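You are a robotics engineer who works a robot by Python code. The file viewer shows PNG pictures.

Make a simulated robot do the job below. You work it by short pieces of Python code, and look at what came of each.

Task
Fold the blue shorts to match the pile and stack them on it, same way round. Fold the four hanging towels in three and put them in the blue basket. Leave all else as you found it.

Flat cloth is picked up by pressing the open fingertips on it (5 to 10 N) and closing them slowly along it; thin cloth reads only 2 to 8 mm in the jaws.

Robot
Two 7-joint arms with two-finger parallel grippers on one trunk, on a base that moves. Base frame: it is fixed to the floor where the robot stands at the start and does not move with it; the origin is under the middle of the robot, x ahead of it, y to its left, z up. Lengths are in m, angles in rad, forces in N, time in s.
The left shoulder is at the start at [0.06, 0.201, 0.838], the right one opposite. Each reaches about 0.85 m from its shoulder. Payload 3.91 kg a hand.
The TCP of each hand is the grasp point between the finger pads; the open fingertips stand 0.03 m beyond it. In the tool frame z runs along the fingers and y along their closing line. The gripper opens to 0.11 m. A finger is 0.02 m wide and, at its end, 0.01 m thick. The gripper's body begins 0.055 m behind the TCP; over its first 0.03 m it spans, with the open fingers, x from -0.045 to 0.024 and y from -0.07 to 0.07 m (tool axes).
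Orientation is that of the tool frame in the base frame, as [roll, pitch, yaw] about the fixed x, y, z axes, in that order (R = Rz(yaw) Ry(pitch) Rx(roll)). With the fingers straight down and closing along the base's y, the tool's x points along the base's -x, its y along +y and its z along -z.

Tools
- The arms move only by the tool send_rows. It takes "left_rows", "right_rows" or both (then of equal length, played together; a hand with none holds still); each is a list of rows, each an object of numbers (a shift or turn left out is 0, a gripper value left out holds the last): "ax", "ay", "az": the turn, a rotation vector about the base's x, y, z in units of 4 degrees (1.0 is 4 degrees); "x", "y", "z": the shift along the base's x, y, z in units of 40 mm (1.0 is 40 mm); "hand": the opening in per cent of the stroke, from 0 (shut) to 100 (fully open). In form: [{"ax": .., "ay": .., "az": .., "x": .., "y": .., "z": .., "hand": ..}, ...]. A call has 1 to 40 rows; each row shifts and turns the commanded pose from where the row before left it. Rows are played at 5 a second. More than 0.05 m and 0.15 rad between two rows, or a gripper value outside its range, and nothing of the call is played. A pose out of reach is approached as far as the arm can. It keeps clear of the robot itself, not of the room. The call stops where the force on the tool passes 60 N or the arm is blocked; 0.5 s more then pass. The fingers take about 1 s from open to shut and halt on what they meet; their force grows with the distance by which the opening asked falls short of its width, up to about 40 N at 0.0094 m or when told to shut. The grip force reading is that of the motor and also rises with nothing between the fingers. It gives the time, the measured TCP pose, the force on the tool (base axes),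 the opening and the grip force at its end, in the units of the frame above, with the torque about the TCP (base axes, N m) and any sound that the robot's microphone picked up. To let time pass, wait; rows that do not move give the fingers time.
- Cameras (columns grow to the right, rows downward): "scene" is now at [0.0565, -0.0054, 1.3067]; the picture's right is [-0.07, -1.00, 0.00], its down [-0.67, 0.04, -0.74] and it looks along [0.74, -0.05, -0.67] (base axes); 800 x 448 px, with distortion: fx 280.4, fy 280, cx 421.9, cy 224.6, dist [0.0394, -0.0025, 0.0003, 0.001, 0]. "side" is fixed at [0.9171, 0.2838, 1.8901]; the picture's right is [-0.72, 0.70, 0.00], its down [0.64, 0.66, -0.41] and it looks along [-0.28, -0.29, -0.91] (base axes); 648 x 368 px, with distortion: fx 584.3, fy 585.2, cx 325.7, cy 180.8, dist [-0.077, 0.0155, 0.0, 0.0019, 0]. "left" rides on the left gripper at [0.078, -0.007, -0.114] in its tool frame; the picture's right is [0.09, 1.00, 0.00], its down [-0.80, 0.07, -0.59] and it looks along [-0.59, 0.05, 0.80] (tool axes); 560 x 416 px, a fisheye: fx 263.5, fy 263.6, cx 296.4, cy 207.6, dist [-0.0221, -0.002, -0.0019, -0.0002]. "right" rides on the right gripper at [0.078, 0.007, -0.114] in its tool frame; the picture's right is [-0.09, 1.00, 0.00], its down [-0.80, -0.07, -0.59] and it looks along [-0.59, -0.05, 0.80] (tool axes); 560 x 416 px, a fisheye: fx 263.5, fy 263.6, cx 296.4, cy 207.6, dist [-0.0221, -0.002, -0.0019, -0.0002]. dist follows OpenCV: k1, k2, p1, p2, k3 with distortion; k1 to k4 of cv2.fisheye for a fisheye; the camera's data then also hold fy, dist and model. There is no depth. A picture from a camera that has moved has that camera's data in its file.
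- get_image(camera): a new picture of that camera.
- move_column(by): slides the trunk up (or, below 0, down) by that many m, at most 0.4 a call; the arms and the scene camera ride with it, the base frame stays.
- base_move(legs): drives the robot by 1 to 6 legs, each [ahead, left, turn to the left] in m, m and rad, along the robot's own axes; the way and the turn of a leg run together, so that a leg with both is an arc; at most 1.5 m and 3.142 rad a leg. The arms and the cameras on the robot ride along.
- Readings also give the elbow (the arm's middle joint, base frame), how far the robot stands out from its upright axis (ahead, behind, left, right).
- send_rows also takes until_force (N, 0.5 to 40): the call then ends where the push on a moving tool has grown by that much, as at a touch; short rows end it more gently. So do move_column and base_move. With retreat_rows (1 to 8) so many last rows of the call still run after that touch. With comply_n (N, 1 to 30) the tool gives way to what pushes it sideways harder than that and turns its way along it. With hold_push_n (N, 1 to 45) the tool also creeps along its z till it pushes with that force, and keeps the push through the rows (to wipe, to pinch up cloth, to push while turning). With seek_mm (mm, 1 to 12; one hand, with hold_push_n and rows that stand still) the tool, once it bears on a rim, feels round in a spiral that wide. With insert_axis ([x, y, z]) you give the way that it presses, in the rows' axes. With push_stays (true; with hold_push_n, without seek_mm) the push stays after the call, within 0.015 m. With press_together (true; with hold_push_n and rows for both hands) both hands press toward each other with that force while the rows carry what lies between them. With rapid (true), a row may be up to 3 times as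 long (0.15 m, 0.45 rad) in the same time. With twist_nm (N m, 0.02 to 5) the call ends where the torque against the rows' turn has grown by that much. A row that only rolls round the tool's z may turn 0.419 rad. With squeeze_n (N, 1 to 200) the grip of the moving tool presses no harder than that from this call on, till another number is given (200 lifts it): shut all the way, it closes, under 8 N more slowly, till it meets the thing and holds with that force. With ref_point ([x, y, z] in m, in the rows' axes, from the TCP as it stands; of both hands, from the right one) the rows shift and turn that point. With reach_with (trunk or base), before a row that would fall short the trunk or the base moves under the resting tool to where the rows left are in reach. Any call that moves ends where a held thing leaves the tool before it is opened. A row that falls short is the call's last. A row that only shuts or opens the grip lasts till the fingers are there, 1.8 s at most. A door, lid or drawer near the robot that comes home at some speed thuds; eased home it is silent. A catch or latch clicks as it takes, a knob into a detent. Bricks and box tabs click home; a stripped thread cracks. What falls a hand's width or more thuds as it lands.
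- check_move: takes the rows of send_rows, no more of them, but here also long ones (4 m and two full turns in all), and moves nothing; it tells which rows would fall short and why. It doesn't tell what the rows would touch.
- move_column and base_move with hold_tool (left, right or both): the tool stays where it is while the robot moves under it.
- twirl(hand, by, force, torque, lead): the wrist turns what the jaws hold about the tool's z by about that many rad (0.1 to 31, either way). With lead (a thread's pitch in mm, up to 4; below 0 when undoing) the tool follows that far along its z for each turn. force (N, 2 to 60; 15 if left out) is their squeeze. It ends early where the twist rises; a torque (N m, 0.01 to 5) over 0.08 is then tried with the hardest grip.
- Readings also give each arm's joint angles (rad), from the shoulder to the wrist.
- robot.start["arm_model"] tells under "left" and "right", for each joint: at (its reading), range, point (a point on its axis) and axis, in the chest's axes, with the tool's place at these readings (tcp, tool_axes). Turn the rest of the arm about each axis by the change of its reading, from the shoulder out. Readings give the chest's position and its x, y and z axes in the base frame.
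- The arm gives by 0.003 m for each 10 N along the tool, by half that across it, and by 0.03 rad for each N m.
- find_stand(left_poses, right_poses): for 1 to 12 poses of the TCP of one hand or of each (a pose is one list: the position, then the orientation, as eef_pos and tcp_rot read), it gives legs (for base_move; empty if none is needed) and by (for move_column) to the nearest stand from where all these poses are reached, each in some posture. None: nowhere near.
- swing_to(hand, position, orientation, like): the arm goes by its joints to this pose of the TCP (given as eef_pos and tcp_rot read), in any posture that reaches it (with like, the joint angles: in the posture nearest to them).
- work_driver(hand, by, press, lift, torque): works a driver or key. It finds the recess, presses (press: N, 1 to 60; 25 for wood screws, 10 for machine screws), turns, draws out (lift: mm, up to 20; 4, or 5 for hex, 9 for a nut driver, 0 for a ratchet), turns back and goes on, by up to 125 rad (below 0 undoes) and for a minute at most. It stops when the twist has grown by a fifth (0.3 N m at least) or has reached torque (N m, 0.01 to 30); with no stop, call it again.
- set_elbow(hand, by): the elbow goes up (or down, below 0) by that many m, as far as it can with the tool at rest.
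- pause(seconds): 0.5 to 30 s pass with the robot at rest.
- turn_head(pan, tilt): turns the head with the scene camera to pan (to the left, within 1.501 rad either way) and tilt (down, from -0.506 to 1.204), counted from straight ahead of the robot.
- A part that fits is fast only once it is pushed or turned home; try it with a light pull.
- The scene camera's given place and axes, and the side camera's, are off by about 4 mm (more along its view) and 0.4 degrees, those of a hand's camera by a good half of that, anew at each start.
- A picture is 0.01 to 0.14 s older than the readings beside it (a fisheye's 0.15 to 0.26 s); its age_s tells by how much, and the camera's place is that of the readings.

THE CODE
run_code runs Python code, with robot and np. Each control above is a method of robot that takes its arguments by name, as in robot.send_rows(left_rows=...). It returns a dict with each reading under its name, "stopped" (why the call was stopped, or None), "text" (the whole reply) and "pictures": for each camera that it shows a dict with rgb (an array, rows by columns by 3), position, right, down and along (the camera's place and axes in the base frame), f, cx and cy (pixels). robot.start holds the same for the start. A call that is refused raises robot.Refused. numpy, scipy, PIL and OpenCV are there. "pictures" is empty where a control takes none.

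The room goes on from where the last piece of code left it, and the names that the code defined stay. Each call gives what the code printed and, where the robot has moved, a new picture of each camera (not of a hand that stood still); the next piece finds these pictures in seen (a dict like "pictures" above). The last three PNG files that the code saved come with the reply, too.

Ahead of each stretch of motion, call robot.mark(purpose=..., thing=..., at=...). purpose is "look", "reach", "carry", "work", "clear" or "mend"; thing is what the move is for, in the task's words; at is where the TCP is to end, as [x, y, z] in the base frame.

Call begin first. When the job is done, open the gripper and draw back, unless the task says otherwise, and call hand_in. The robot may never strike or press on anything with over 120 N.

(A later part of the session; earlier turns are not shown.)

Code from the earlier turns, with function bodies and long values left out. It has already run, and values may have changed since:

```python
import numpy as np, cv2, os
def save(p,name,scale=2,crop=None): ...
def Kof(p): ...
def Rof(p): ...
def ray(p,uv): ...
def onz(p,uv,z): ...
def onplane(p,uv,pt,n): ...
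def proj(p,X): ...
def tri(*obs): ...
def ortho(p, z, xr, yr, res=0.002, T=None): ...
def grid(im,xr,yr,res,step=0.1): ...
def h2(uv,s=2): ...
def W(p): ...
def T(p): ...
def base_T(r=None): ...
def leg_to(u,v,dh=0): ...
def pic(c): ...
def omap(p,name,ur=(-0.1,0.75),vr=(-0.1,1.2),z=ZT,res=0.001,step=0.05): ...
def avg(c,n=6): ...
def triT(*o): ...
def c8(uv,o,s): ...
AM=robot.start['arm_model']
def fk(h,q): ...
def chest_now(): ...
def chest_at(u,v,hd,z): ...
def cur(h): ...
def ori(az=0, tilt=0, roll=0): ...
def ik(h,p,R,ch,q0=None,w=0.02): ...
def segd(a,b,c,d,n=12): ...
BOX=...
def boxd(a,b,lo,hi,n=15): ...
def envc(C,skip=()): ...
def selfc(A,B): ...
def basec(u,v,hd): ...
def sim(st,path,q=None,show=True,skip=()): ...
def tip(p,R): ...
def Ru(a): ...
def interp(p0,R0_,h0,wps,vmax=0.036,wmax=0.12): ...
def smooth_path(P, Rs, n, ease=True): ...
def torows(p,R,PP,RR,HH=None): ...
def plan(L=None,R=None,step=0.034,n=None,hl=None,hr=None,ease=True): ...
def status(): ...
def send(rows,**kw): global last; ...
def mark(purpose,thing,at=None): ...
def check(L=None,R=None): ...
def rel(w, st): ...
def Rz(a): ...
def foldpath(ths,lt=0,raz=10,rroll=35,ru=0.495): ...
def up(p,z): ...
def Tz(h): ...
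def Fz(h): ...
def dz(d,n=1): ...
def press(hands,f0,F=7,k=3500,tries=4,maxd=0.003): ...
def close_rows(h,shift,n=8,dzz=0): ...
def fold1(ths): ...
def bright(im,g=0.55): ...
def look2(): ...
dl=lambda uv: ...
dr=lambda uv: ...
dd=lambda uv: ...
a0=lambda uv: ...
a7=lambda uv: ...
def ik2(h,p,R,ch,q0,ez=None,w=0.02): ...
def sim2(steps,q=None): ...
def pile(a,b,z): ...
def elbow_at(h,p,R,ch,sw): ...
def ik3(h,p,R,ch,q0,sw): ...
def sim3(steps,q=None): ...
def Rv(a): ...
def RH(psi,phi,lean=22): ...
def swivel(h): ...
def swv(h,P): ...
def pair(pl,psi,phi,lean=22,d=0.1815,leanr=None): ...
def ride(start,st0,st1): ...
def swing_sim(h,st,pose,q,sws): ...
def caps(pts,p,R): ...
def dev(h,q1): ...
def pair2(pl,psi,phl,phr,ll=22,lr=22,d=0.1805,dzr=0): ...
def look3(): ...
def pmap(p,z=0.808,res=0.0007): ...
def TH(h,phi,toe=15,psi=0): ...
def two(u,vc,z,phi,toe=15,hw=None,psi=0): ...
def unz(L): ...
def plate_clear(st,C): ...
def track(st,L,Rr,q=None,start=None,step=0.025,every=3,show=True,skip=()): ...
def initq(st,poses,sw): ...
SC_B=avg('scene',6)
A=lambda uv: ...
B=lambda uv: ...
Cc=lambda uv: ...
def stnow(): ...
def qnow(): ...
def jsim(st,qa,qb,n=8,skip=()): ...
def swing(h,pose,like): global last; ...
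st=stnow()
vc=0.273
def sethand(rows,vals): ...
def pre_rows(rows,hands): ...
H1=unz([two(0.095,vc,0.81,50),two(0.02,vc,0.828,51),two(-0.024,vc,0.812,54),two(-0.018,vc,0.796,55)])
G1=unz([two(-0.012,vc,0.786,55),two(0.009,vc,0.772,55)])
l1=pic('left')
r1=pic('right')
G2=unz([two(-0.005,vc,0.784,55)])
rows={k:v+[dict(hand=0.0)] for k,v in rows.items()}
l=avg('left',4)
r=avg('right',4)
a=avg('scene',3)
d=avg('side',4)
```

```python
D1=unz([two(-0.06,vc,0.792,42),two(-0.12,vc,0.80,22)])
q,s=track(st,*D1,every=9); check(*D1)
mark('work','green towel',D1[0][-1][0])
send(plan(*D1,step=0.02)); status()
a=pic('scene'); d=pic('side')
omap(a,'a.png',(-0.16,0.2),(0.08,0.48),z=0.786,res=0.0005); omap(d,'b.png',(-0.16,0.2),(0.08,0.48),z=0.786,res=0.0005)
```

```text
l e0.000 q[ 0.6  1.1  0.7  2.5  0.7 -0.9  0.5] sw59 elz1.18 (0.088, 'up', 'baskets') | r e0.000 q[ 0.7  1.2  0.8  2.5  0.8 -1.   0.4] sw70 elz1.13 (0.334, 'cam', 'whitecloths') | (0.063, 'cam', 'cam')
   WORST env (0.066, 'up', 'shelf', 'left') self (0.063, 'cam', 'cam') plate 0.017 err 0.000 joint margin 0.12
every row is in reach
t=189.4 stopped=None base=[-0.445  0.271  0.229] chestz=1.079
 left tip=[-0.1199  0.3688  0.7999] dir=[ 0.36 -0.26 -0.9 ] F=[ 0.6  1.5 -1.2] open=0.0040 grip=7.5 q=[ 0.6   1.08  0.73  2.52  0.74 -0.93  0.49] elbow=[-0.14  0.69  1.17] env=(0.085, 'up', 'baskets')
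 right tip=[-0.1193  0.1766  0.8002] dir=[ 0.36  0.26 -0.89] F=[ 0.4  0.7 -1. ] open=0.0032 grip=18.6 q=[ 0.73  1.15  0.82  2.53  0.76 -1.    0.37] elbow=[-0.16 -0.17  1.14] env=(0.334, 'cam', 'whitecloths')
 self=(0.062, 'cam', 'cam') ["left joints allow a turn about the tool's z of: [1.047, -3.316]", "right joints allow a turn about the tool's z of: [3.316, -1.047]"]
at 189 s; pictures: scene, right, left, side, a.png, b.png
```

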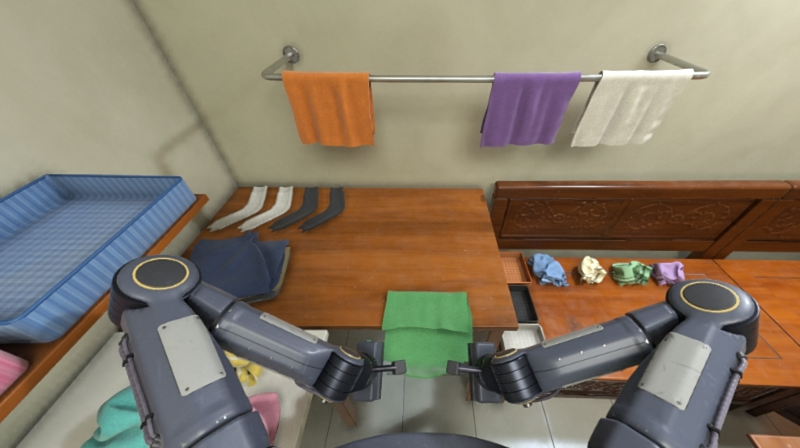

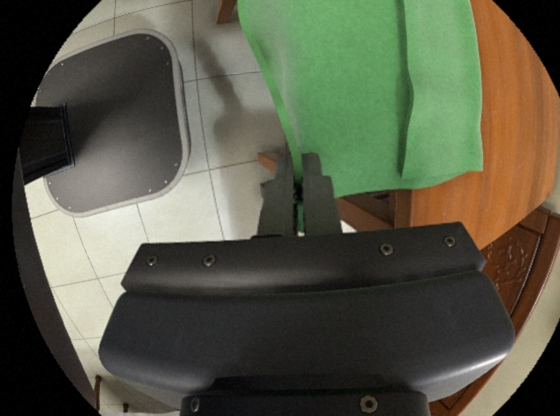

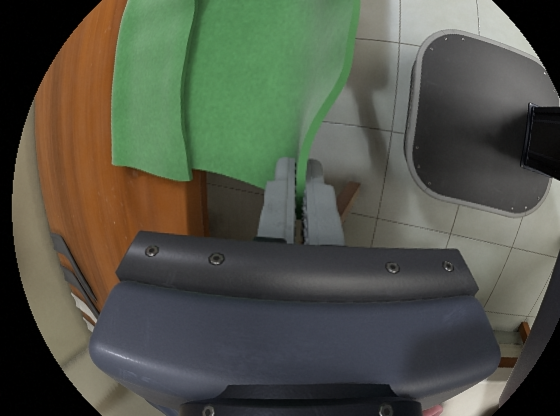

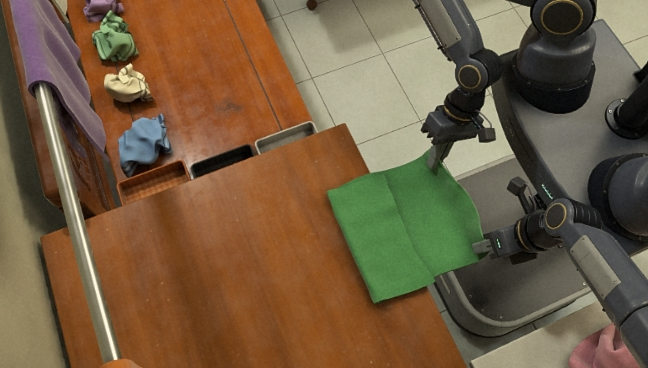

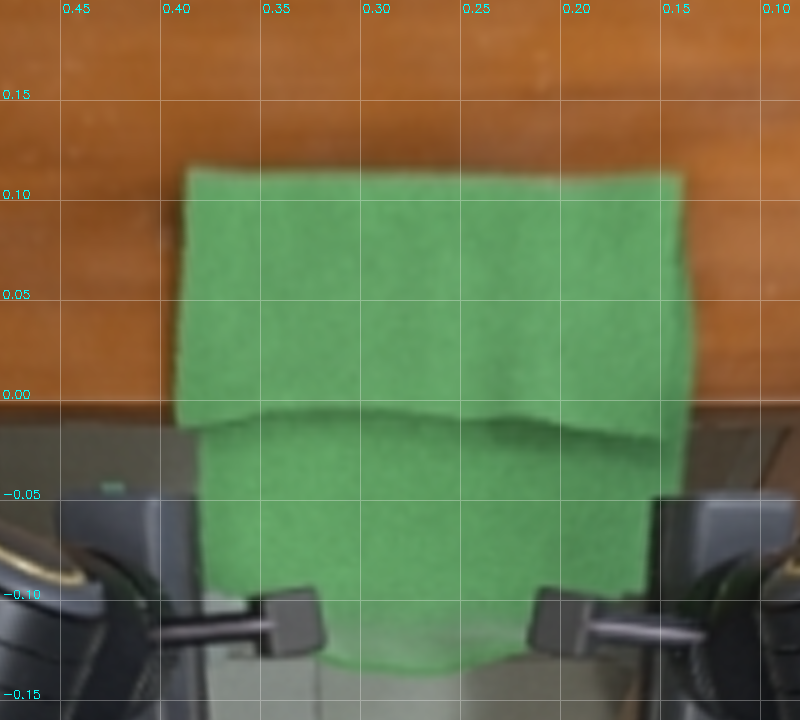

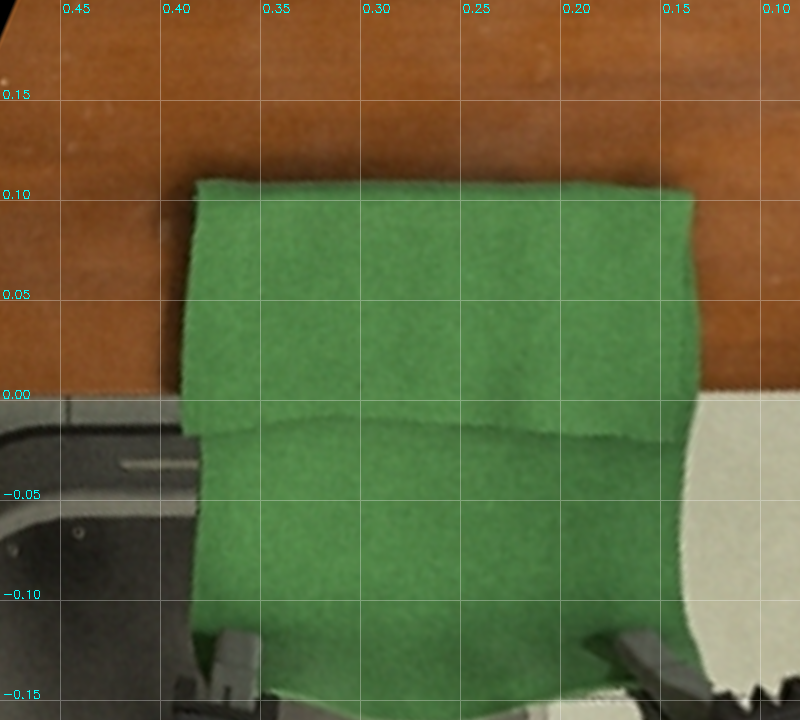

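```python
vc2=0.273
F2=unz([two(-0.088,vc2,0.852,8),two(-0.028,vc2,0.877,-8),two(0.03,vc2,0.853,-26),two(0.06,vc2,0.805,-40)])
Rl=unz([two(0.10,vc2,0.812,-30),two(0.11,vc2,0.85,-15)])
q,s=track(st,*F2,every=4); ok=track.ok; track(st,*Rl,q,s,every=9); r=check(F2[0]+Rl[0],F2[1]+Rl[1])
if ok and 'every row is in reach' in r['text']:
    mark('work','green towel',F2[0][-1][0])
    send(plan(*F2,step=0.02)); status()
    a=pic('scene'); d=pic('side')
    omap(a,'a.png',(-0.1,0.2),(0.08,0.48),z=0.79,res=0.0005); omap(d,'b.png',(-0.1,0.2),(0.08,0.48),z=0.79,res=0.0005)
```

```text
l e0.000 q[ 0.6  0.8  0.9  2.3  1.6 -0.7 -0.1] sw55 elz1.24 (0.095, 'sh', 'whitecloths') | r e0.000 q[ 0.7  1.   1.   2.3  1.5 -0.9 -0.1] sw65 elz1.20 (0.354, 'cam', 'whitecloths') | (0.063, 'cam', 'cam')
l e0.000 q[ 0.6  1.   1.   1.9  2.1 -1.1 -0.6] sw66 elz1.20 (0.091, 'up', 'baskets') | r e0.000 q[ 0.6  1.1  1.1  1.9  2.  -1.2 -0.5] sw73 elz1.17 (0.368, 'cam', 'whitecloths') | (0.063, 'cam', 'cam')
l e0.000 q[ 0.5  1.2  1.   1.4  2.3 -1.5 -0.8] sw71 elz1.14 (0.095, 'sh', 'whitecloths') | r e0.000 q[ 0.5  1.3  1.1  1.4  2.2 -1.5 -0.8] sw78 elz1.12 (0.255, 'fore', 'towels') | (0.063, 'cam', 'cam')
l e0.000 q[ 0.3  1.5  0.9  0.8  2.3 -1.8 -1. ] sw73 elz1.06 (0.095, 'sh', 'whitecloths') | r e0.000 q[ 0.3  1.6  1.   0.8  2.3 -1.8 -1. ] sw79 elz1.05 (0.196, 'fore', 'towels') | (0.063, 'cam', 'cam')
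   WORST env (0.088, 'up', 'baskets', 'left') self (0.063, 'cam', 'cam') plate 0.056 err 0.000 joint margin 0.18
l e0.000 q[ 0.3  1.3  0.9  1.1  2.2 -1.4 -1. ] sw71 elz1.13 (0.095, 'sh', 'whitecloths') | r e0.000 q[ 0.4  1.3  1.   1.1  2.1 -1.5 -0.9] sw77 elz1.11 (0.199, 'fore', 'towels') | (0.063, 'cam', 'cam')
   WORST env (0.095, 'sh', 'whitecloths', 'left') self (0.063, 'cam', 'cam') plate 0.235 err 0.000 joint margin 0.21
every row is in reach
t=193.7 stopped=None base=[-0.445  0.271  0.229] chestz=1.078
 left tip=[0.06   0.3701 0.8045] dir=[-0.62 -0.26 -0.74] F=[-1.  -1.2  3.2] open=0.0040 grip=8.3 q=[ 0.25  1.49  0.8   0.78  2.43 -1.76 -1.04] elbow=[-0.06  0.57  1.08] env=(0.091, 'sh', 'whitecloths')
 right tip=[0.0596 0.1763 0.8039] dir=[-0.62  0.26 -0.74] F=[ 0.9  0.7 -0.7] open=0.0032 grip=18.0 q=[ 0.29  1.51  0.89  0.8   2.35 -1.78 -1.01] elbow=[-0.06 -0.02  1.07] env=(0.197, 'fore', 'towels')
 self=(0.064, 'cam', 'cam') ["left joints allow a turn about the tool's z of: [2.094, -4.189]", "right joints allow a turn about the tool's z of: [4.189, -2.094]"]
at 194 s; pictures: scene, right, left, side, a.png, b.png
```

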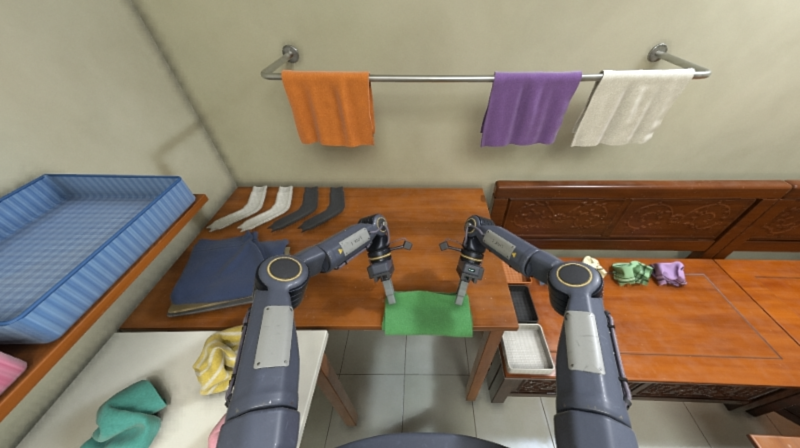

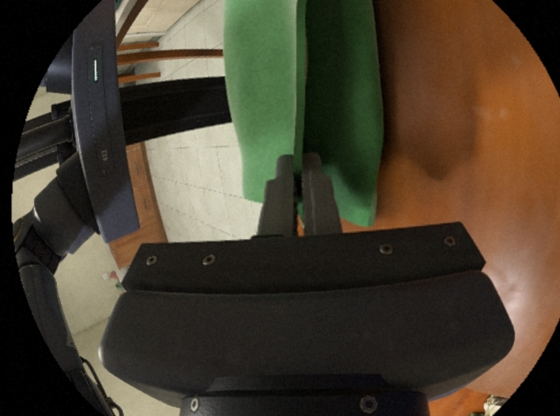

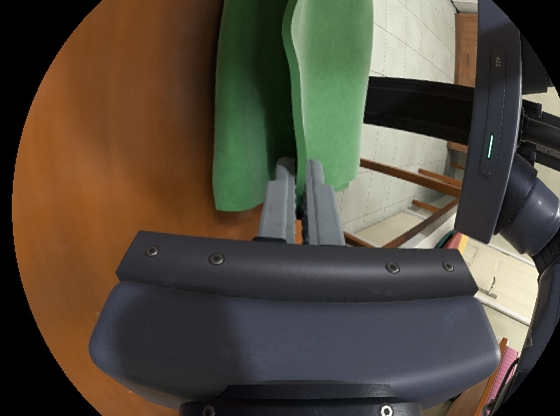

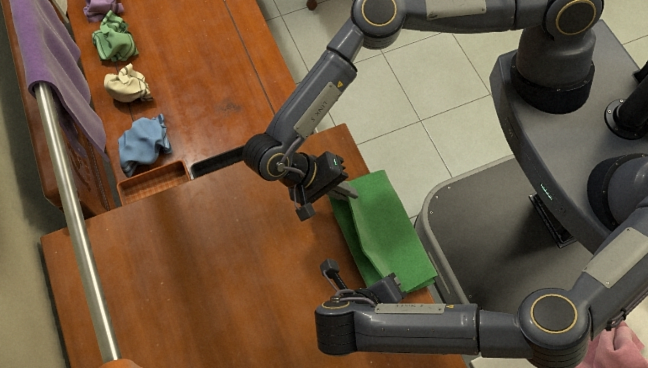

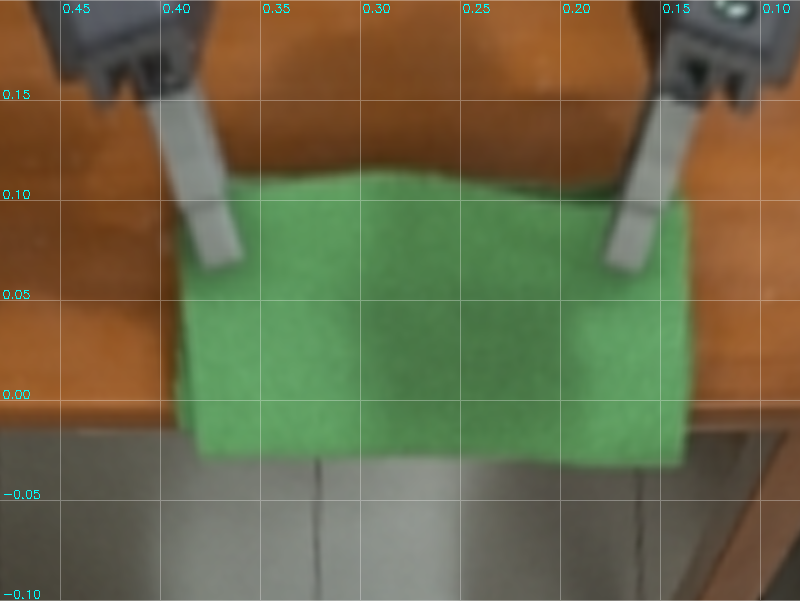

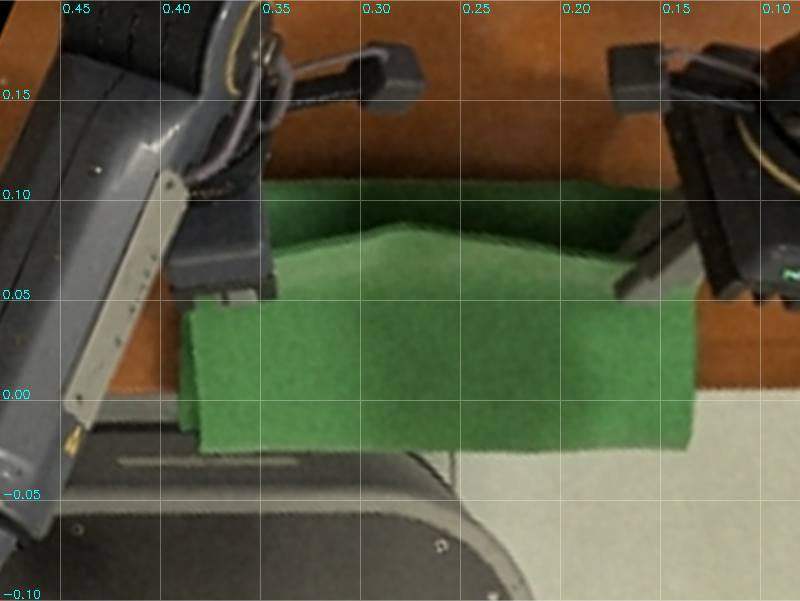

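```python
omap(SC_B,'a.png',(-0.28,0.30),(0.78,1.22),z=1.115,res=0.0005)
omap(SC_B,'b.png',(-0.28,0.30),(0.78,1.22),z=1.175,res=0.0005)
omap(a,'c.png',(-0.28,0.30),(0.78,1.22),z=1.175,res=0.0005)
print(T(SC_B['position']))
print(AM['left']['point'][:2],AM['right']['point'][:2])
```

```text
[-0.2232  0.2884  1.533 ]
[[0.0588, 0.1461, -0.1508], [0.0585, 0.2013, 0.0004]] [[0.0588, -0.1463, -0.1509], [0.0585, -0.2015, 0.0003]]
at 194 s; pictures: a.png, b.png, c.png
```

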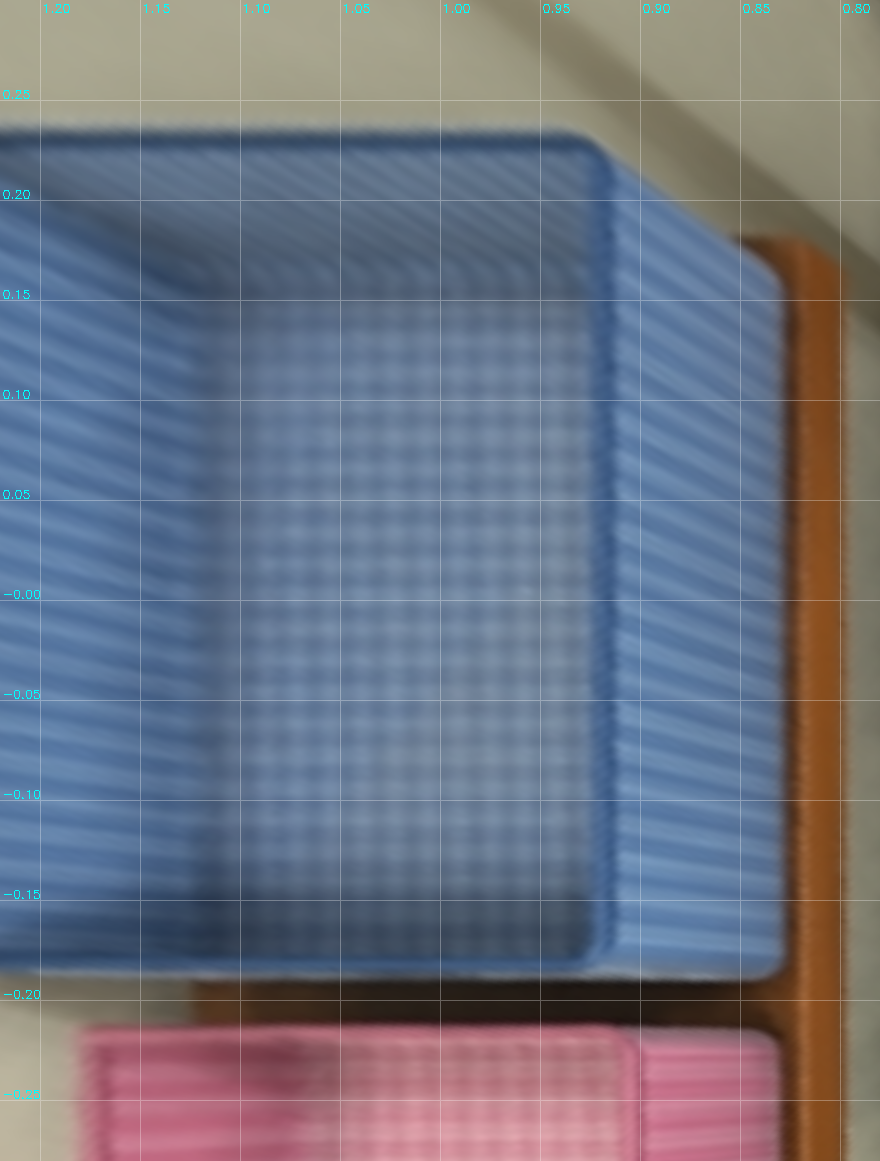

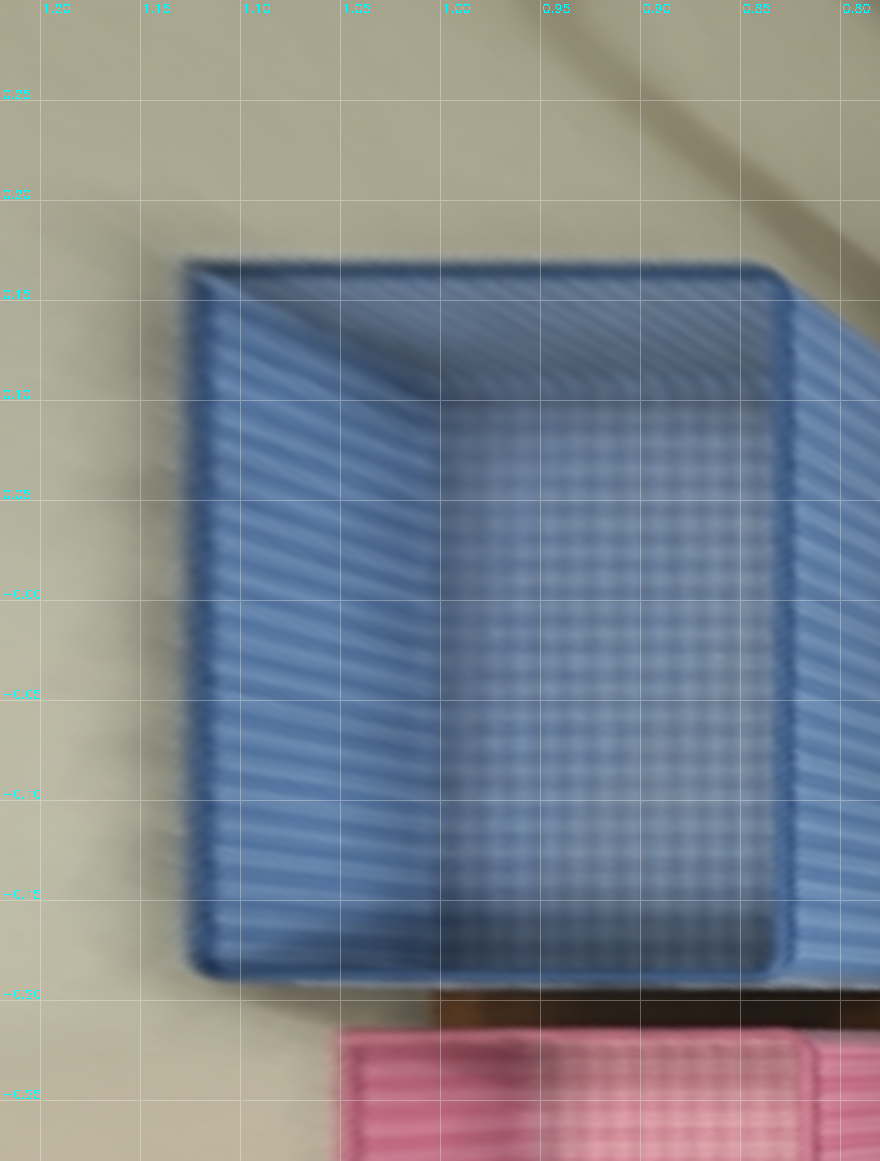

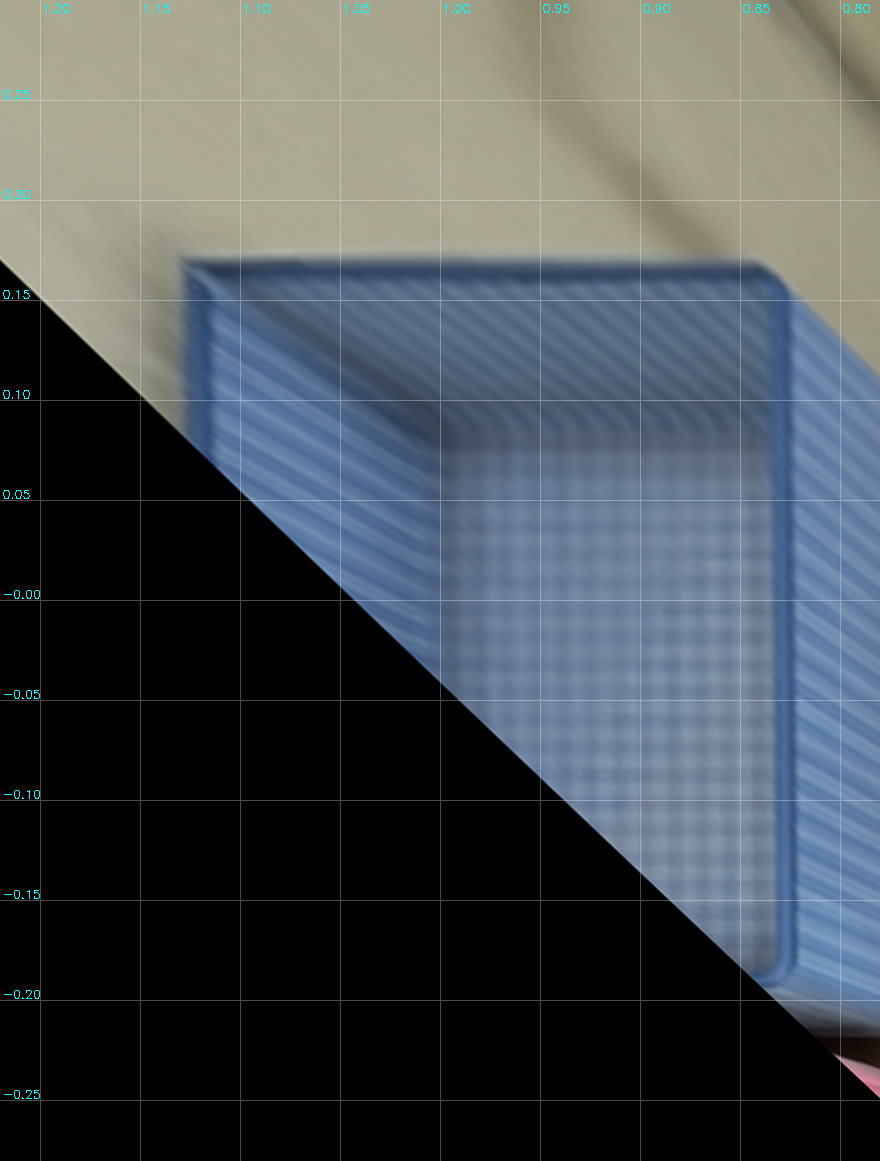

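```python
BOX.pop('baskets',None)
BOX.update({'pink':([-0.56,0.818,1.11],[-0.213,1.06,1.16]),'bN':([-0.19,0.825,1.11],[0.17,0.836,1.175]),'bF':([-0.19,1.116,1.11],[0.17,1.127,1.175]),'bL':([-0.192,0.825,1.11],[-0.182,1.127,1.175]),'bR':([0.16,0.825,1.11],[0.171,1.127,1.175])})
def two2(u,v,z,phi,psi=0,tl=15,tr=15,hw=0.095):
    d=Rz(psi)@np.array([0,hw,0]); c=np.array([u,v,z]); return tip(c+d,TH('left',phi,tl,psi)),tip(c-d,TH('right',phi,tr,psi))
def reachd(st,poses):
    c,C=chest_at(*st); out=[]
    for P in poses:
        out.append([np.linalg.norm(P[i][0]-0.205*P[i][1][:,2]-(C@np.array(AM[h]['point'][1])+c)) for i,h in enumerate(('left','right'))])
    return np.array(out)
K0=[two2(0.13,0.976,1.30,75,0,0,25),two2(0.135,0.976,1.225,55,0,0,25),two2(0.035,0.976,1.135,35,0,0,25),two2(-0.02,0.976,1.225,45,0,0,25),two2(-0.12,0.976,1.14,25,0,0,25)]
K9=[two2(-0.03,1.09,1.30,75,90),two2(-0.03,1.095,1.225,55,90),two2(-0.03,1.0,1.135,35,90),two2(-0.03,0.96,1.225,35,90),two2(-0.03,0.868,1.135,12,90)]
for nm,K in (('P0',K0),('P90',K9)):
    res=[]
    for hd in range(0,121,10):
        best=None
        for u in np.arange(-0.5,-0.2,0.02):
            for v in np.arange(0.26,0.52,0.02):
                st_=(u,v,hd,1.14); c,C=chest_at(*st_)
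                sh=max((C@np.array(AM[h]['point'][1])+c)[1] for h in ('left','right'))
                if sh>0.68 or min(basec(u,v,hd))<0.03: continue
                m=reachd(st_,K).max()
                if best is None or m<best[0]: best=(round(m,3),round(u,2),round(v,2),hd,np.round(reachd(st_,K).max(0),3))
        print(nm,best)
```

```text
P0 (np.float64(0.639), np.float64(-0.4), np.float64(0.46), 0, array([0.545, 0.639]))
P0 (np.float64(0.612), np.float64(-0.4), np.float64(0.46), 10, array([0.559, 0.612]))
P0 (np.float64(0.583), np.float64(-0.4), np.float64(0.46), 20, array([0.58 , 0.583]))
P0 (np.float64(0.607), np.float64(-0.4), np.float64(0.46), 30, array([0.607, 0.552]))
P0 (np.float64(0.651), np.float64(-0.4), np.float64(0.44), 40, array([0.651, 0.536]))
P0 (np.float64(0.689), np.float64(-0.46), np.float64(0.5), 50, array([0.689, 0.479]))
P0 (np.float64(0.709), np.float64(-0.44), np.float64(0.5), 60, array([0.709, 0.438]))
P0 (np.float64(0.729), np.float64(-0.42), np.float64(0.5), 70, array([0.729, 0.399]))
P0 (np.float64(0.733), np.float64(-0.38), np.float64(0.5), 80, array([0.733, 0.357]))
P0 (np.float64(0.751), np.float64(-0.36), np.float64(0.5), 90, array([0.751, 0.327]))
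P0 (np.float64(0.781), np.float64(-0.36), np.float64(0.5), 100, array([0.781, 0.31 ]))
P0 (np.float64(0.807), np.float64(-0.36), np.float64(0.5), 110, array([0.807, 0.301]))
P0 (np.float64(0.843), np.float64(-0.38), np.float64(0.5), 120, array([0.843, 0.313]))
P90 (np.float64(0.829), np.float64(-0.4), np.float64(0.46), 0, array([0.363, 0.829]))
P90 (np.float64(0.8), np.float64(-0.4), np.float64(0.46), 10, array([0.375, 0.8  ]))
P90 (np.float64(0.768), np.float64(-0.4), np.float64(0.46), 20, array([0.395, 0.768]))
P90 (np.float64(0.735), np.float64(-0.4), np.float64(0.46), 30, array([0.42 , 0.735]))
P90 (np.float64(0.705), np.float64(-0.44), np.float64(0.48), 40, array([0.466, 0.705]))
P90 (np.float64(0.667), np.float64(-0.46), np.float64(0.5), 50, array([0.504, 0.667]))
P90 (np.float64(0.623), np.float64(-0.44), np.float64(0.5), 60, array([0.522, 0.623]))
P90 (np.float64(0.582), np.float64(-0.42), np.float64(0.5), 70, array([0.539, 0.582]))
P90 (np.float64(0.541), np.float64(-0.38), np.float64(0.5), 80, array([0.541, 0.533]))
P90 (np.float64(0.557), np.float64(-0.36), np.float64(0.5), 90, array([0.557, 0.5  ]))
P90 (np.float64(0.585), np.float64(-0.36), np.float64(0.5), 100, array([0.585, 0.485]))
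P90 (np.float64(0.61), np.float64(-0.36), np.float64(0.5), 110, array([0.61 , 0.477]))
P90 (np.float64(0.644), np.float64(-0.38), np.float64(0.5), 120, array([0.644, 0.493]))
at 194 s; pictures: none, as the robot has not moved
```

```python
st=stnow()
def rel(st,u,z,phi,dv=0,**k):
    # pose pair given in the robot's own frame (u ahead of the chest)
    c,C=chest_at(*st); p=c+C@np.array([u,dv,0]); return two2(p[0],p[1],z,phi,st[2],**k)
RP=unz([two(0.10,vc,0.812,-30),two(0.095,vc,0.85,-12),two(0.025,vc,0.857,22),two(-0.024,vc,0.825,52),two(-0.018,vc,0.80,55),two(0.009,vc,0.772,55),two(-0.004,vc,0.787,55)])
q,s=track(st,*RP,every=6)
UP=unz([two(0.02,vc,0.86,50),two(0.07,vc,1.0,55),two(0.10,vc,1.25,75)])
q,s=track(st,*UP,q,s,every=6)
st9=(-0.375,0.47,85,1.14)
s9=ride(s,st,st9); print([np.round(s9[h][0]+0.03*s9[h][1][:,2],3) for h in s9])
for f in np.linspace(0,1,6):
    stt=tuple(np.array(st)*(1-f)+np.array(st9)*f); stt=stt[:3]+(1.14,); ss=ride(s,st,stt); ch=chest_at(*stt)
    print(np.round(stt,2),basec(*stt[:3]),[ (np.round(ss[h][0]+0.03*ss[h][1][:,2],2),envc(caps(fk(h,q[h])[2]@ch[1].T+ch[0],*ss[h]))) for h in ss])
for nm,K in (('far',[two2(-0.04,1.085,1.30,65,90),two2(-0.04,1.10,1.225,50,90),two2(-0.04,1.005,1.135,35,90)]),('near',[two2(-0.04,0.96,1.29,55,90),two2(-0.04,0.965,1.225,35,90),two2(-0.04,0.872,1.135,8,90)])):
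    print(nm); track(st9,*unz(K),q,s9,every=3)
```

```text
l e0.000 q[ 0.4  1.2  0.9  1.2  2.3 -1.3 -1. ] sw65 elz1.15 (0.095, 'sh', 'whitecloths') | r e0.000 q[ 0.4  1.3  0.9  1.2  2.2 -1.4 -0.9] sw70 elz1.14 (0.222, 'fore', 'towels') | (0.063, 'cam', 'cam')
l e0.000 q[ 0.5  0.9  0.8  1.9  1.8 -0.7 -0.5] sw54 elz1.23 (0.095, 'sh', 'whitecloths') | r e0.000 q[ 0.6  1.   0.9  1.9  1.7 -0.8 -0.5] sw61 elz1.21 (0.358, 'body', 'towels') | (0.063, 'cam', 'cam')
l e0.000 q[ 0.7  1.1  0.8  2.4  0.5 -1.   0.4] sw65 elz1.16 (0.058, 'up', 'bN') | r e0.000 q[ 0.7  1.2  0.9  2.4  0.5 -1.   0.3] sw70 elz1.13 (0.339, 'cam', 'whitecloths') | (0.063, 'cam', 'cam')
l e0.000 q[ 0.8  1.4  0.6  2.3 -0.1 -1.2  0.5] sw73 elz1.05 (0.061, 'up', 'shelf') | r e0.000 q[ 0.8  1.5  0.6  2.3 -0.1 -1.2  0.4] sw77 elz1.03 (0.32, 'cam', 'whitecloths') | (0.063, 'cam', 'cam')
   WORST env (0.052, 'up', 'bN', 'left') self (0.063, 'cam', 'cam') plate 0.022 err 0.000 joint margin 0.19
l e0.000 q[ 0.7  1.3  0.7  2.4  0.1 -1.1  0.4] sw69 elz1.11 (0.055, 'up', 'bN') | r e0.000 q[ 0.8  1.3  0.8  2.4  0.2 -1.1  0.4] sw73 elz1.09 (0.328, 'cam', 'whitecloths') | (0.063, 'cam', 'cam')
l e0.000 q[ 0.7  0.8  1.   2.3  0.7 -0.8  0.4] sw57 elz1.25 (0.091, 'up', 'bL') | r e0.000 q[ 0.7  0.9  1.1  2.3  0.7 -0.9  0.3] sw63 elz1.22 (0.373, 'sh', 'whitecloths') | (0.063, 'cam', 'cam')
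l e0.000 q[ 0.7  0.4  1.2  2.2  0.9 -0.6  0.2] sw46 elz1.33 (0.095, 'sh', 'whitecloths') | r e0.000 q[ 0.8  0.5  1.3  2.2  1.  -0.7  0.1] sw54 elz1.31 (0.329, 'fing', 'towels') | (0.063, 'cam', 'cam')
l e0.000 q[ 0.8  0.1  1.3  2.   1.2 -0.4  0.1] sw32 elz1.38 (0.095, 'sh', 'whitecloths') | r e0.000 q[ 0.9  0.3  1.5  2.   1.2 -0.6 -0. ] sw44 elz1.36 (0.317, 'fing', 'towels') | (0.063, 'cam', 'cam')
   WORST env (0.054, 'up', 'shelf', 'left') self (0.063, 'cam', 'cam') plate 0.046 err 0.000 joint margin 0.28
[array([-0.424,  1.021,  1.312]), array([-0.232,  1.004,  1.312])]
[-0.44  0.27  0.23  1.14] [0.184, 0.125, 0.205] [(array([0.1 , 0.37, 1.31]), (0.133, 'sh', 'whitecloths')), (array([0.1 , 0.18, 1.31]), (0.317, 'fing', 'towels'))]
[-0.43  0.31 17.18  1.14] [0.181, 0.119, 0.237] [(array([0.06, 0.56, 1.31]), (0.101, 'sh', 'whitecloths')), (array([0.12, 0.38, 1.31]), (0.298, 'fing', 'towels'))]
[-0.42  0.35 34.14  1.14] [0.243, 0.108, 0.314] [(array([-0.02,  0.74,  1.31]), (0.085, 'sh', 'whitecloths')), (array([0.09, 0.58, 1.31]), (0.261, 'sh', 'whitecloths'))]
[-0.4   0.39 51.09  1.14] [0.294, 0.049, 0.342] [(array([-0.14,  0.88,  1.31]), (0.078, 'sh', 'whitecloths')), (array([0.01, 0.75, 1.31]), (0.149, 'fing', 'bN'))]
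[-0.39  0.43 68.05  1.14] [0.276, 0.0, 0.306] [(array([-0.27,  0.97,  1.31]), (0.076, 'sh', 'whitecloths')), (array([-0.1 ,  0.9 ,  1.31]), (0.097, 'body', 'bN'))]
[-0.38  0.47 85.    1.14] [0.238, 0.037, 0.293] [(array([-0.42,  1.02,  1.31]), (0.075, 'sh', 'whitecloths')), (array([-0.23,  1.  ,  1.31]), (0.081, 'sh', 'whitecloths'))]
far
l e0.000 q[ 0.5  0.3  1.2  1.9  1.2 -0.6  0. ] sw40 elz1.43 (0.075, 'sh', 'whitecloths') | r e0.000 q[ 1.1  0.3  1.6  2.   1.3 -0.5 -0.2] sw47 elz1.41 (0.081, 'sh', 'whitecloths') | (0.062, 'cam', 'cam')
l e0.000 q[ 0.   0.6  1.1  1.7  1.2 -1.  -0. ] sw50 elz1.40 (0.075, 'sh', 'whitecloths') | r e0.000 q[ 1.3  0.6  1.8  1.8  1.7 -0.5 -0.9] sw69 elz1.34 (0.081, 'sh', 'whitecloths') | (0.061, 'cam', 'cam')
l e0.000 q[-0.2  0.8  1.   1.4  1.2 -1.1 -0.1] sw55 elz1.38 (0.075, 'sh', 'whitecloths') | r e0.000 q[ 1.3  0.8  1.8  1.6  1.9 -0.7 -1.3] sw87 elz1.28 (0.081, 'sh', 'whitecloths') | (0.06, 'cam', 'cam')
l e0.000 q[-0.4  0.9  0.9  1.2  1.2 -1.1 -0.2] sw58 elz1.36 (0.063, 'fing', 'wallL') | r e0.000 q[ 1.2  0.9  1.8  1.4  2.  -0.8 -1.6] sw96 elz1.26 (0.065, 'fing', 'wallL') | (0.06, 'cam', 'cam')
l e0.000 q[-0.4  1.   0.9  1.1  1.2 -1.2 -0.3] sw60 elz1.35 (0.047, 'fing', 'wallL') | r e0.000 q[ 1.1  0.9  1.8  1.2  2.  -0.9 -1.7] sw99 elz1.25 (0.048, 'fing', 'wallL') | (0.06, 'cam', 'cam')
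l e0.000 q[-0.4  1.1  1.   0.9  1.4 -1.2 -0.4] sw65 elz1.32 (0.031, 'fing', 'wallL') | r e0.000 q[ 1.   0.9  1.7  1.1  2.  -1.1 -1.7] sw96 elz1.25 (0.031, 'fing', 'wallL') | (0.06, 'cam', 'cam')
l e0.000 q[-0.4  1.2  1.   1.   1.5 -1.2 -0.3] sw67 elz1.31 (0.02, 'body', 'bL') | r e0.000 q[ 1.   1.   1.6  1.2  2.  -1.2 -1.6] sw92 elz1.24 (0.034, 'fing', 'bF') | (0.06, 'cam', 'cam')
l e0.000 q[-0.3  1.1  1.   1.2  1.5 -1.3 -0.1] sw67 elz1.31 (-0.011, 'body', 'bL') | r e0.000 q[ 1.2  0.9  1.7  1.4  2.1 -1.2 -1.6] sw88 elz1.24 (0.021, 'fing', 'shelf') | (0.06, 'cam', 'cam')
   WORST env (-0.011, 'body', 'bL', 'left') self (0.06, 'cam', 'cam') plate 0.295 err 0.000 joint margin 0.69
near
l e0.000 q[ 0.3  0.3  1.2  1.9  1.3 -0.8 -0. ] sw42 elz1.43 (0.075, 'sh', 'whitecloths') | r e0.000 q[ 1.3  0.5  1.9  2.   1.5 -0.6 -0.5] sw63 elz1.37 (0.081, 'sh', 'whitecloths') | (0.063, 'cam', 'cam')
l e0.000 q[-0.1  0.6  1.1  1.7  1.3 -1.1 -0. ] sw48 elz1.41 (0.075, 'sh', 'whitecloths') | r e0.000 q[ 1.5  0.8  2.1  1.8  1.8 -0.8 -1.1] sw88 elz1.29 (0.081, 'sh', 'whitecloths') | (0.062, 'cam', 'cam')
l e0.000 q[-0.3  0.8  1.   1.5  1.4 -1.3 -0. ] sw52 elz1.40 (0.075, 'sh', 'whitecloths') | r e0.000 q[ 1.5  0.9  2.1  1.7  2.  -1.  -1.4] sw100 elz1.25 (0.081, 'sh', 'whitecloths') | (0.062, 'cam', 'cam')
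l e0.000 q[-0.5  0.9  1.   1.3  1.4 -1.4 -0.1] sw54 elz1.39 (0.075, 'sh', 'whitecloths') | r e0.000 q[ 1.5  0.9  2.1  1.5  2.  -1.1 -1.5] sw104 elz1.25 (0.081, 'sh', 'whitecloths') | (0.061, 'cam', 'cam')
l e0.000 q[-0.5  0.9  1.   1.2  1.5 -1.4 -0.1] sw58 elz1.37 (0.075, 'sh', 'whitecloths') | r e0.000 q[ 1.4  0.9  2.   1.4  2.1 -1.3 -1.5] sw101 elz1.26 (0.081, 'sh', 'whitecloths') | (0.06, 'cam', 'cam')
l e0.000 q[-0.4  1.   1.1  1.2  1.7 -1.4 -0.2] sw65 elz1.35 (0.061, 'fing', 'bL') | r e0.000 q[ 1.3  0.8  1.9  1.3  2.1 -1.4 -1.5] sw95 elz1.27 (0.081, 'sh', 'whitecloths') | (0.06, 'cam', 'cam')
l e0.000 q[-0.4  1.1  1.1  1.2  1.8 -1.5 -0.2] sw69 elz1.33 (0.035, 'fing', 'bL') | r e0.000 q[ 1.2  0.8  1.8  1.3  2.1 -1.6 -1.5] sw91 elz1.27 (0.055, 'body', 'bN') | (0.06, 'cam', 'cam')
l e0.000 q[-0.3  1.1  1.2  1.3  1.9 -1.5 -0.1] sw72 elz1.31 (0.018, 'fing', 'bN') | r e0.000 q[ 1.3  0.8  1.7  1.4  2.2 -1.7 -1.5] sw86 elz1.27 (0.018, 'fing', 'bN') | (0.06, 'cam', 'cam')
   WORST env (0.018, 'fing', 'bN', 'left') self (0.06, 'cam', 'cam') plate 0.276 err 0.000 joint margin 0.31
at 194 s; pictures: none, as the robot has not moved
```

```python
l=avg('left',4); r=avg('right',4); a=avg('scene',3)
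save(bright(l['rgb'],0.8),'a.png',4,(330,0,560,416))
omap(l,'b.png',(-1.6,0.2),(-0.4,1.3),z=0.0,res=0.002,step=0.2)
omap(SC_B,'c.png',(-1.2,0.2),(0.3,1.3),z=0.78,res=0.0015,step=0.1)
for uv in [(470,180),(420,240),(455,215)]: print(uv,T(onz(l,uv,0.0)))
```

```text
(470, 180) [-5.5388  1.1562  0.    ]
(420, 240) [-2.9039  1.7031  0.    ]
(455, 215) [-4.8196  1.7831  0.    ]
at 194 s; pictures: a.png, b.png, c.png
```

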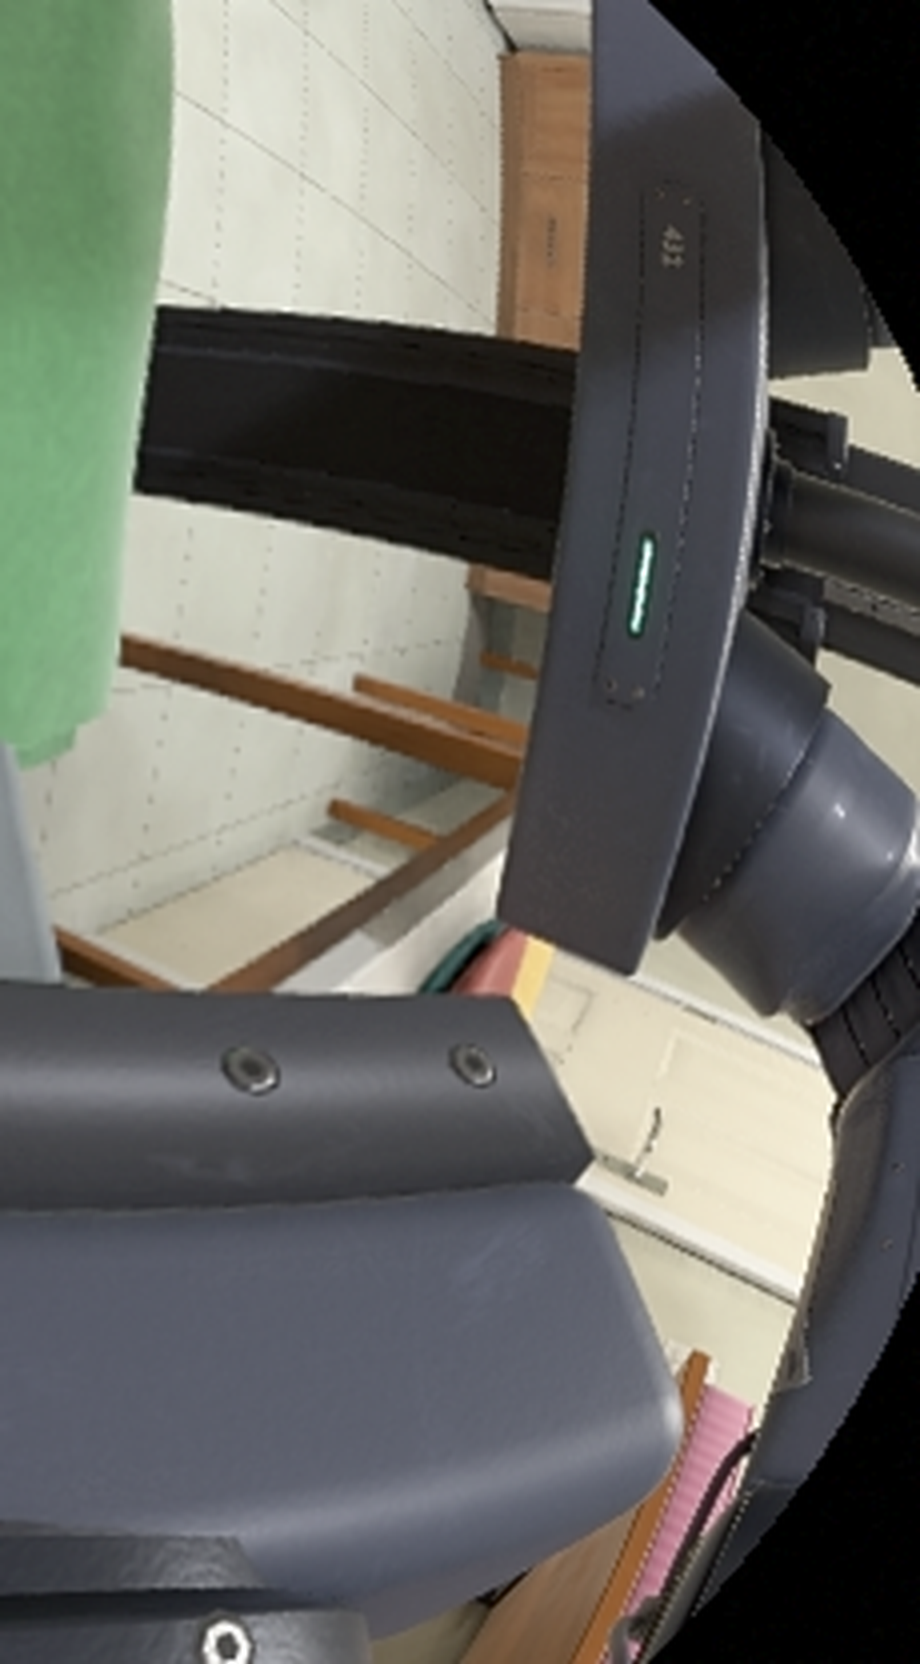

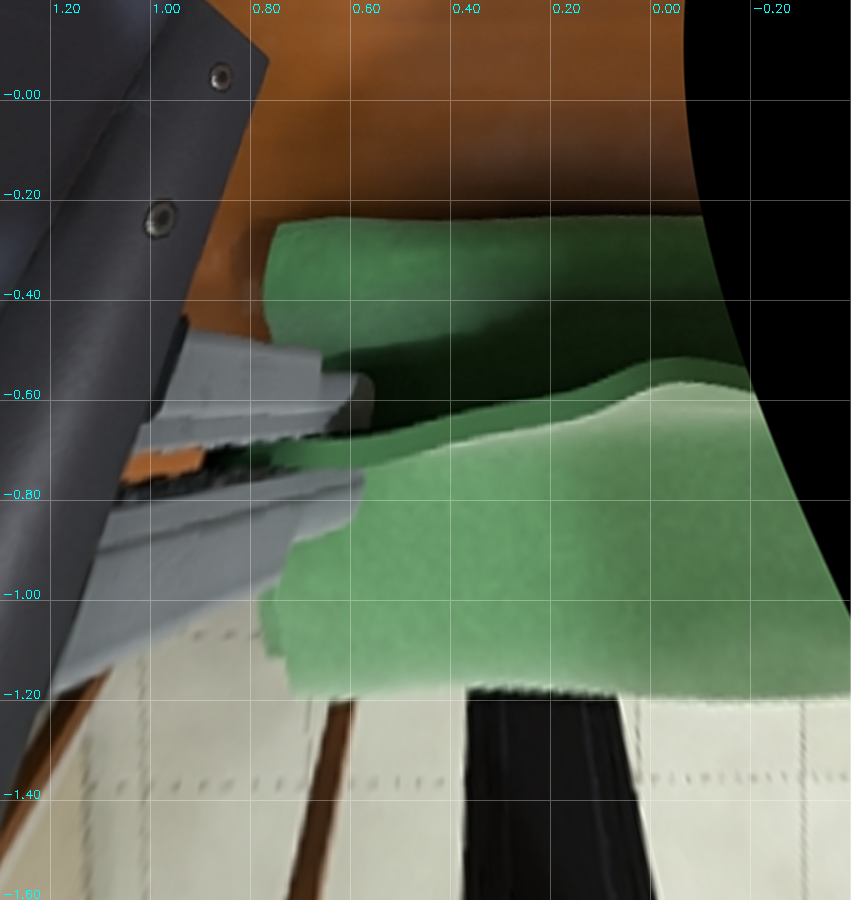

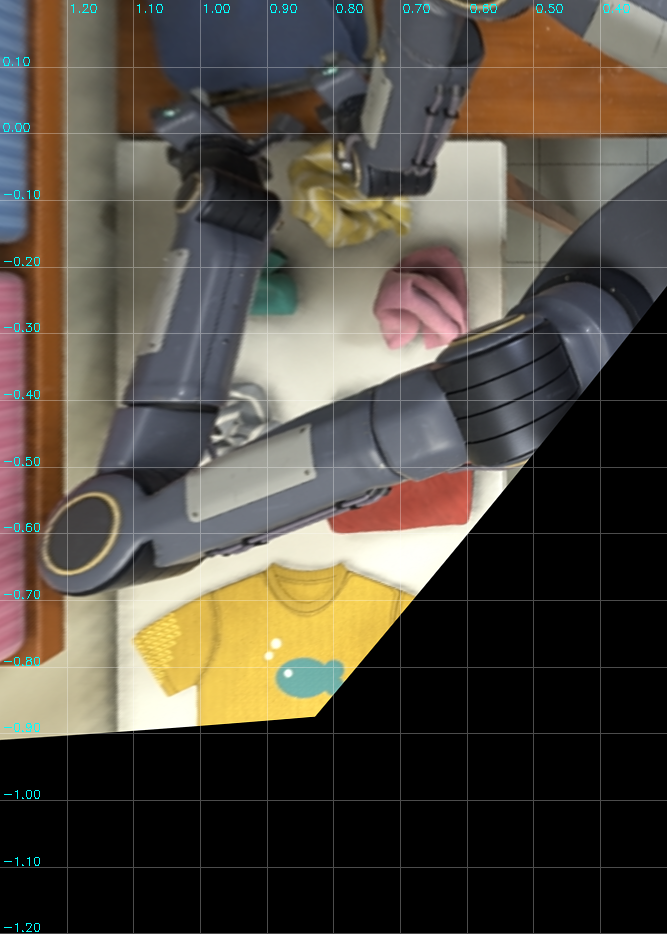

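```python
vp=0.270
RP=unz([two(0.098,vc,0.811,-31),two(0.097,vc,0.848,-12),two(0.025,vp,0.86,22,hw=0.093),two(-0.027,vp,0.83,52,hw=0.092),two(-0.022,vp,0.803,55,hw=0.092)])
q,s=track(st,*RP,every=99); check(*RP)
mark('clear','green towel',RP[0][1][0])
rows=pre_rows(sethand(plan(*RP,step=0.024),[(0,14),(0.3,14),(0.65,50),(1,50)]),[14,14])
n1=7
send(rows); status()
a=avg('scene',2); d=avg('side',2)
omap(a,'a.png',(-0.1,0.2),(0.08,0.48),z=0.79,res=0.0005); omap(d,'b.png',(-0.1,0.2),(0.08,0.48),z=0.79,res=0.0005)
l=avg('left',3); r=avg('right',3)
save(np.hstack([bright(l['rgb'][40:250,170:400],0.7),bright(r['rgb'][40:250,200:430],0.7)]),'c.png',3.5)
```

```text
l e0.000 q[ 0.7  1.4  0.6  2.4 -0.1 -1.3  0.5] sw72 elz1.06 (0.069, 'up', 'shelf') | r e0.000 q[ 0.8  1.4  0.6  2.4 -0.1 -1.3  0.4] sw77 elz1.04 (0.321, 'cam', 'whitecloths') | (0.054, 'cam', 'cam')
   WORST env (0.063, 'up', 'shelf', 'left') self (0.054, 'cam', 'cam') plate 0.017 err 0.000 joint margin 0.18
every row is in reach
t=199.9 stopped=None base=[-0.445  0.271  0.229] chestz=1.078
 left tip=[-0.0222  0.3616  0.8033] dir=[ 0.79 -0.26 -0.56] F=[ 2.1  1.2 -2.1] open=0.0554 grip=0.0 q=[ 0.59  1.34  0.51  2.4  -0.07 -1.32  0.63] elbow=[-0.12  0.68  1.09] env=(0.088, 'up', 'shelf')
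 right tip=[-0.0219  0.178   0.8038] dir=[ 0.79  0.27 -0.55] F=[ 0.4  1.2 -1.2] open=0.0551 grip=0.1 q=[ 0.78  1.39  0.6   2.41 -0.1  -1.26  0.47] elbow=[-0.15 -0.17  1.06] env=(0.322, 'cam', 'whitecloths')
 self=(0.055, 'cam', 'cam') ["left joints allow a turn about the tool's z of: [5.236, -1.745]", "right joints allow a turn about the tool's z of: [1.396, -5.585]"]
at 200 s; pictures: scene, right, left, side, a.png, b.png, c.png
```

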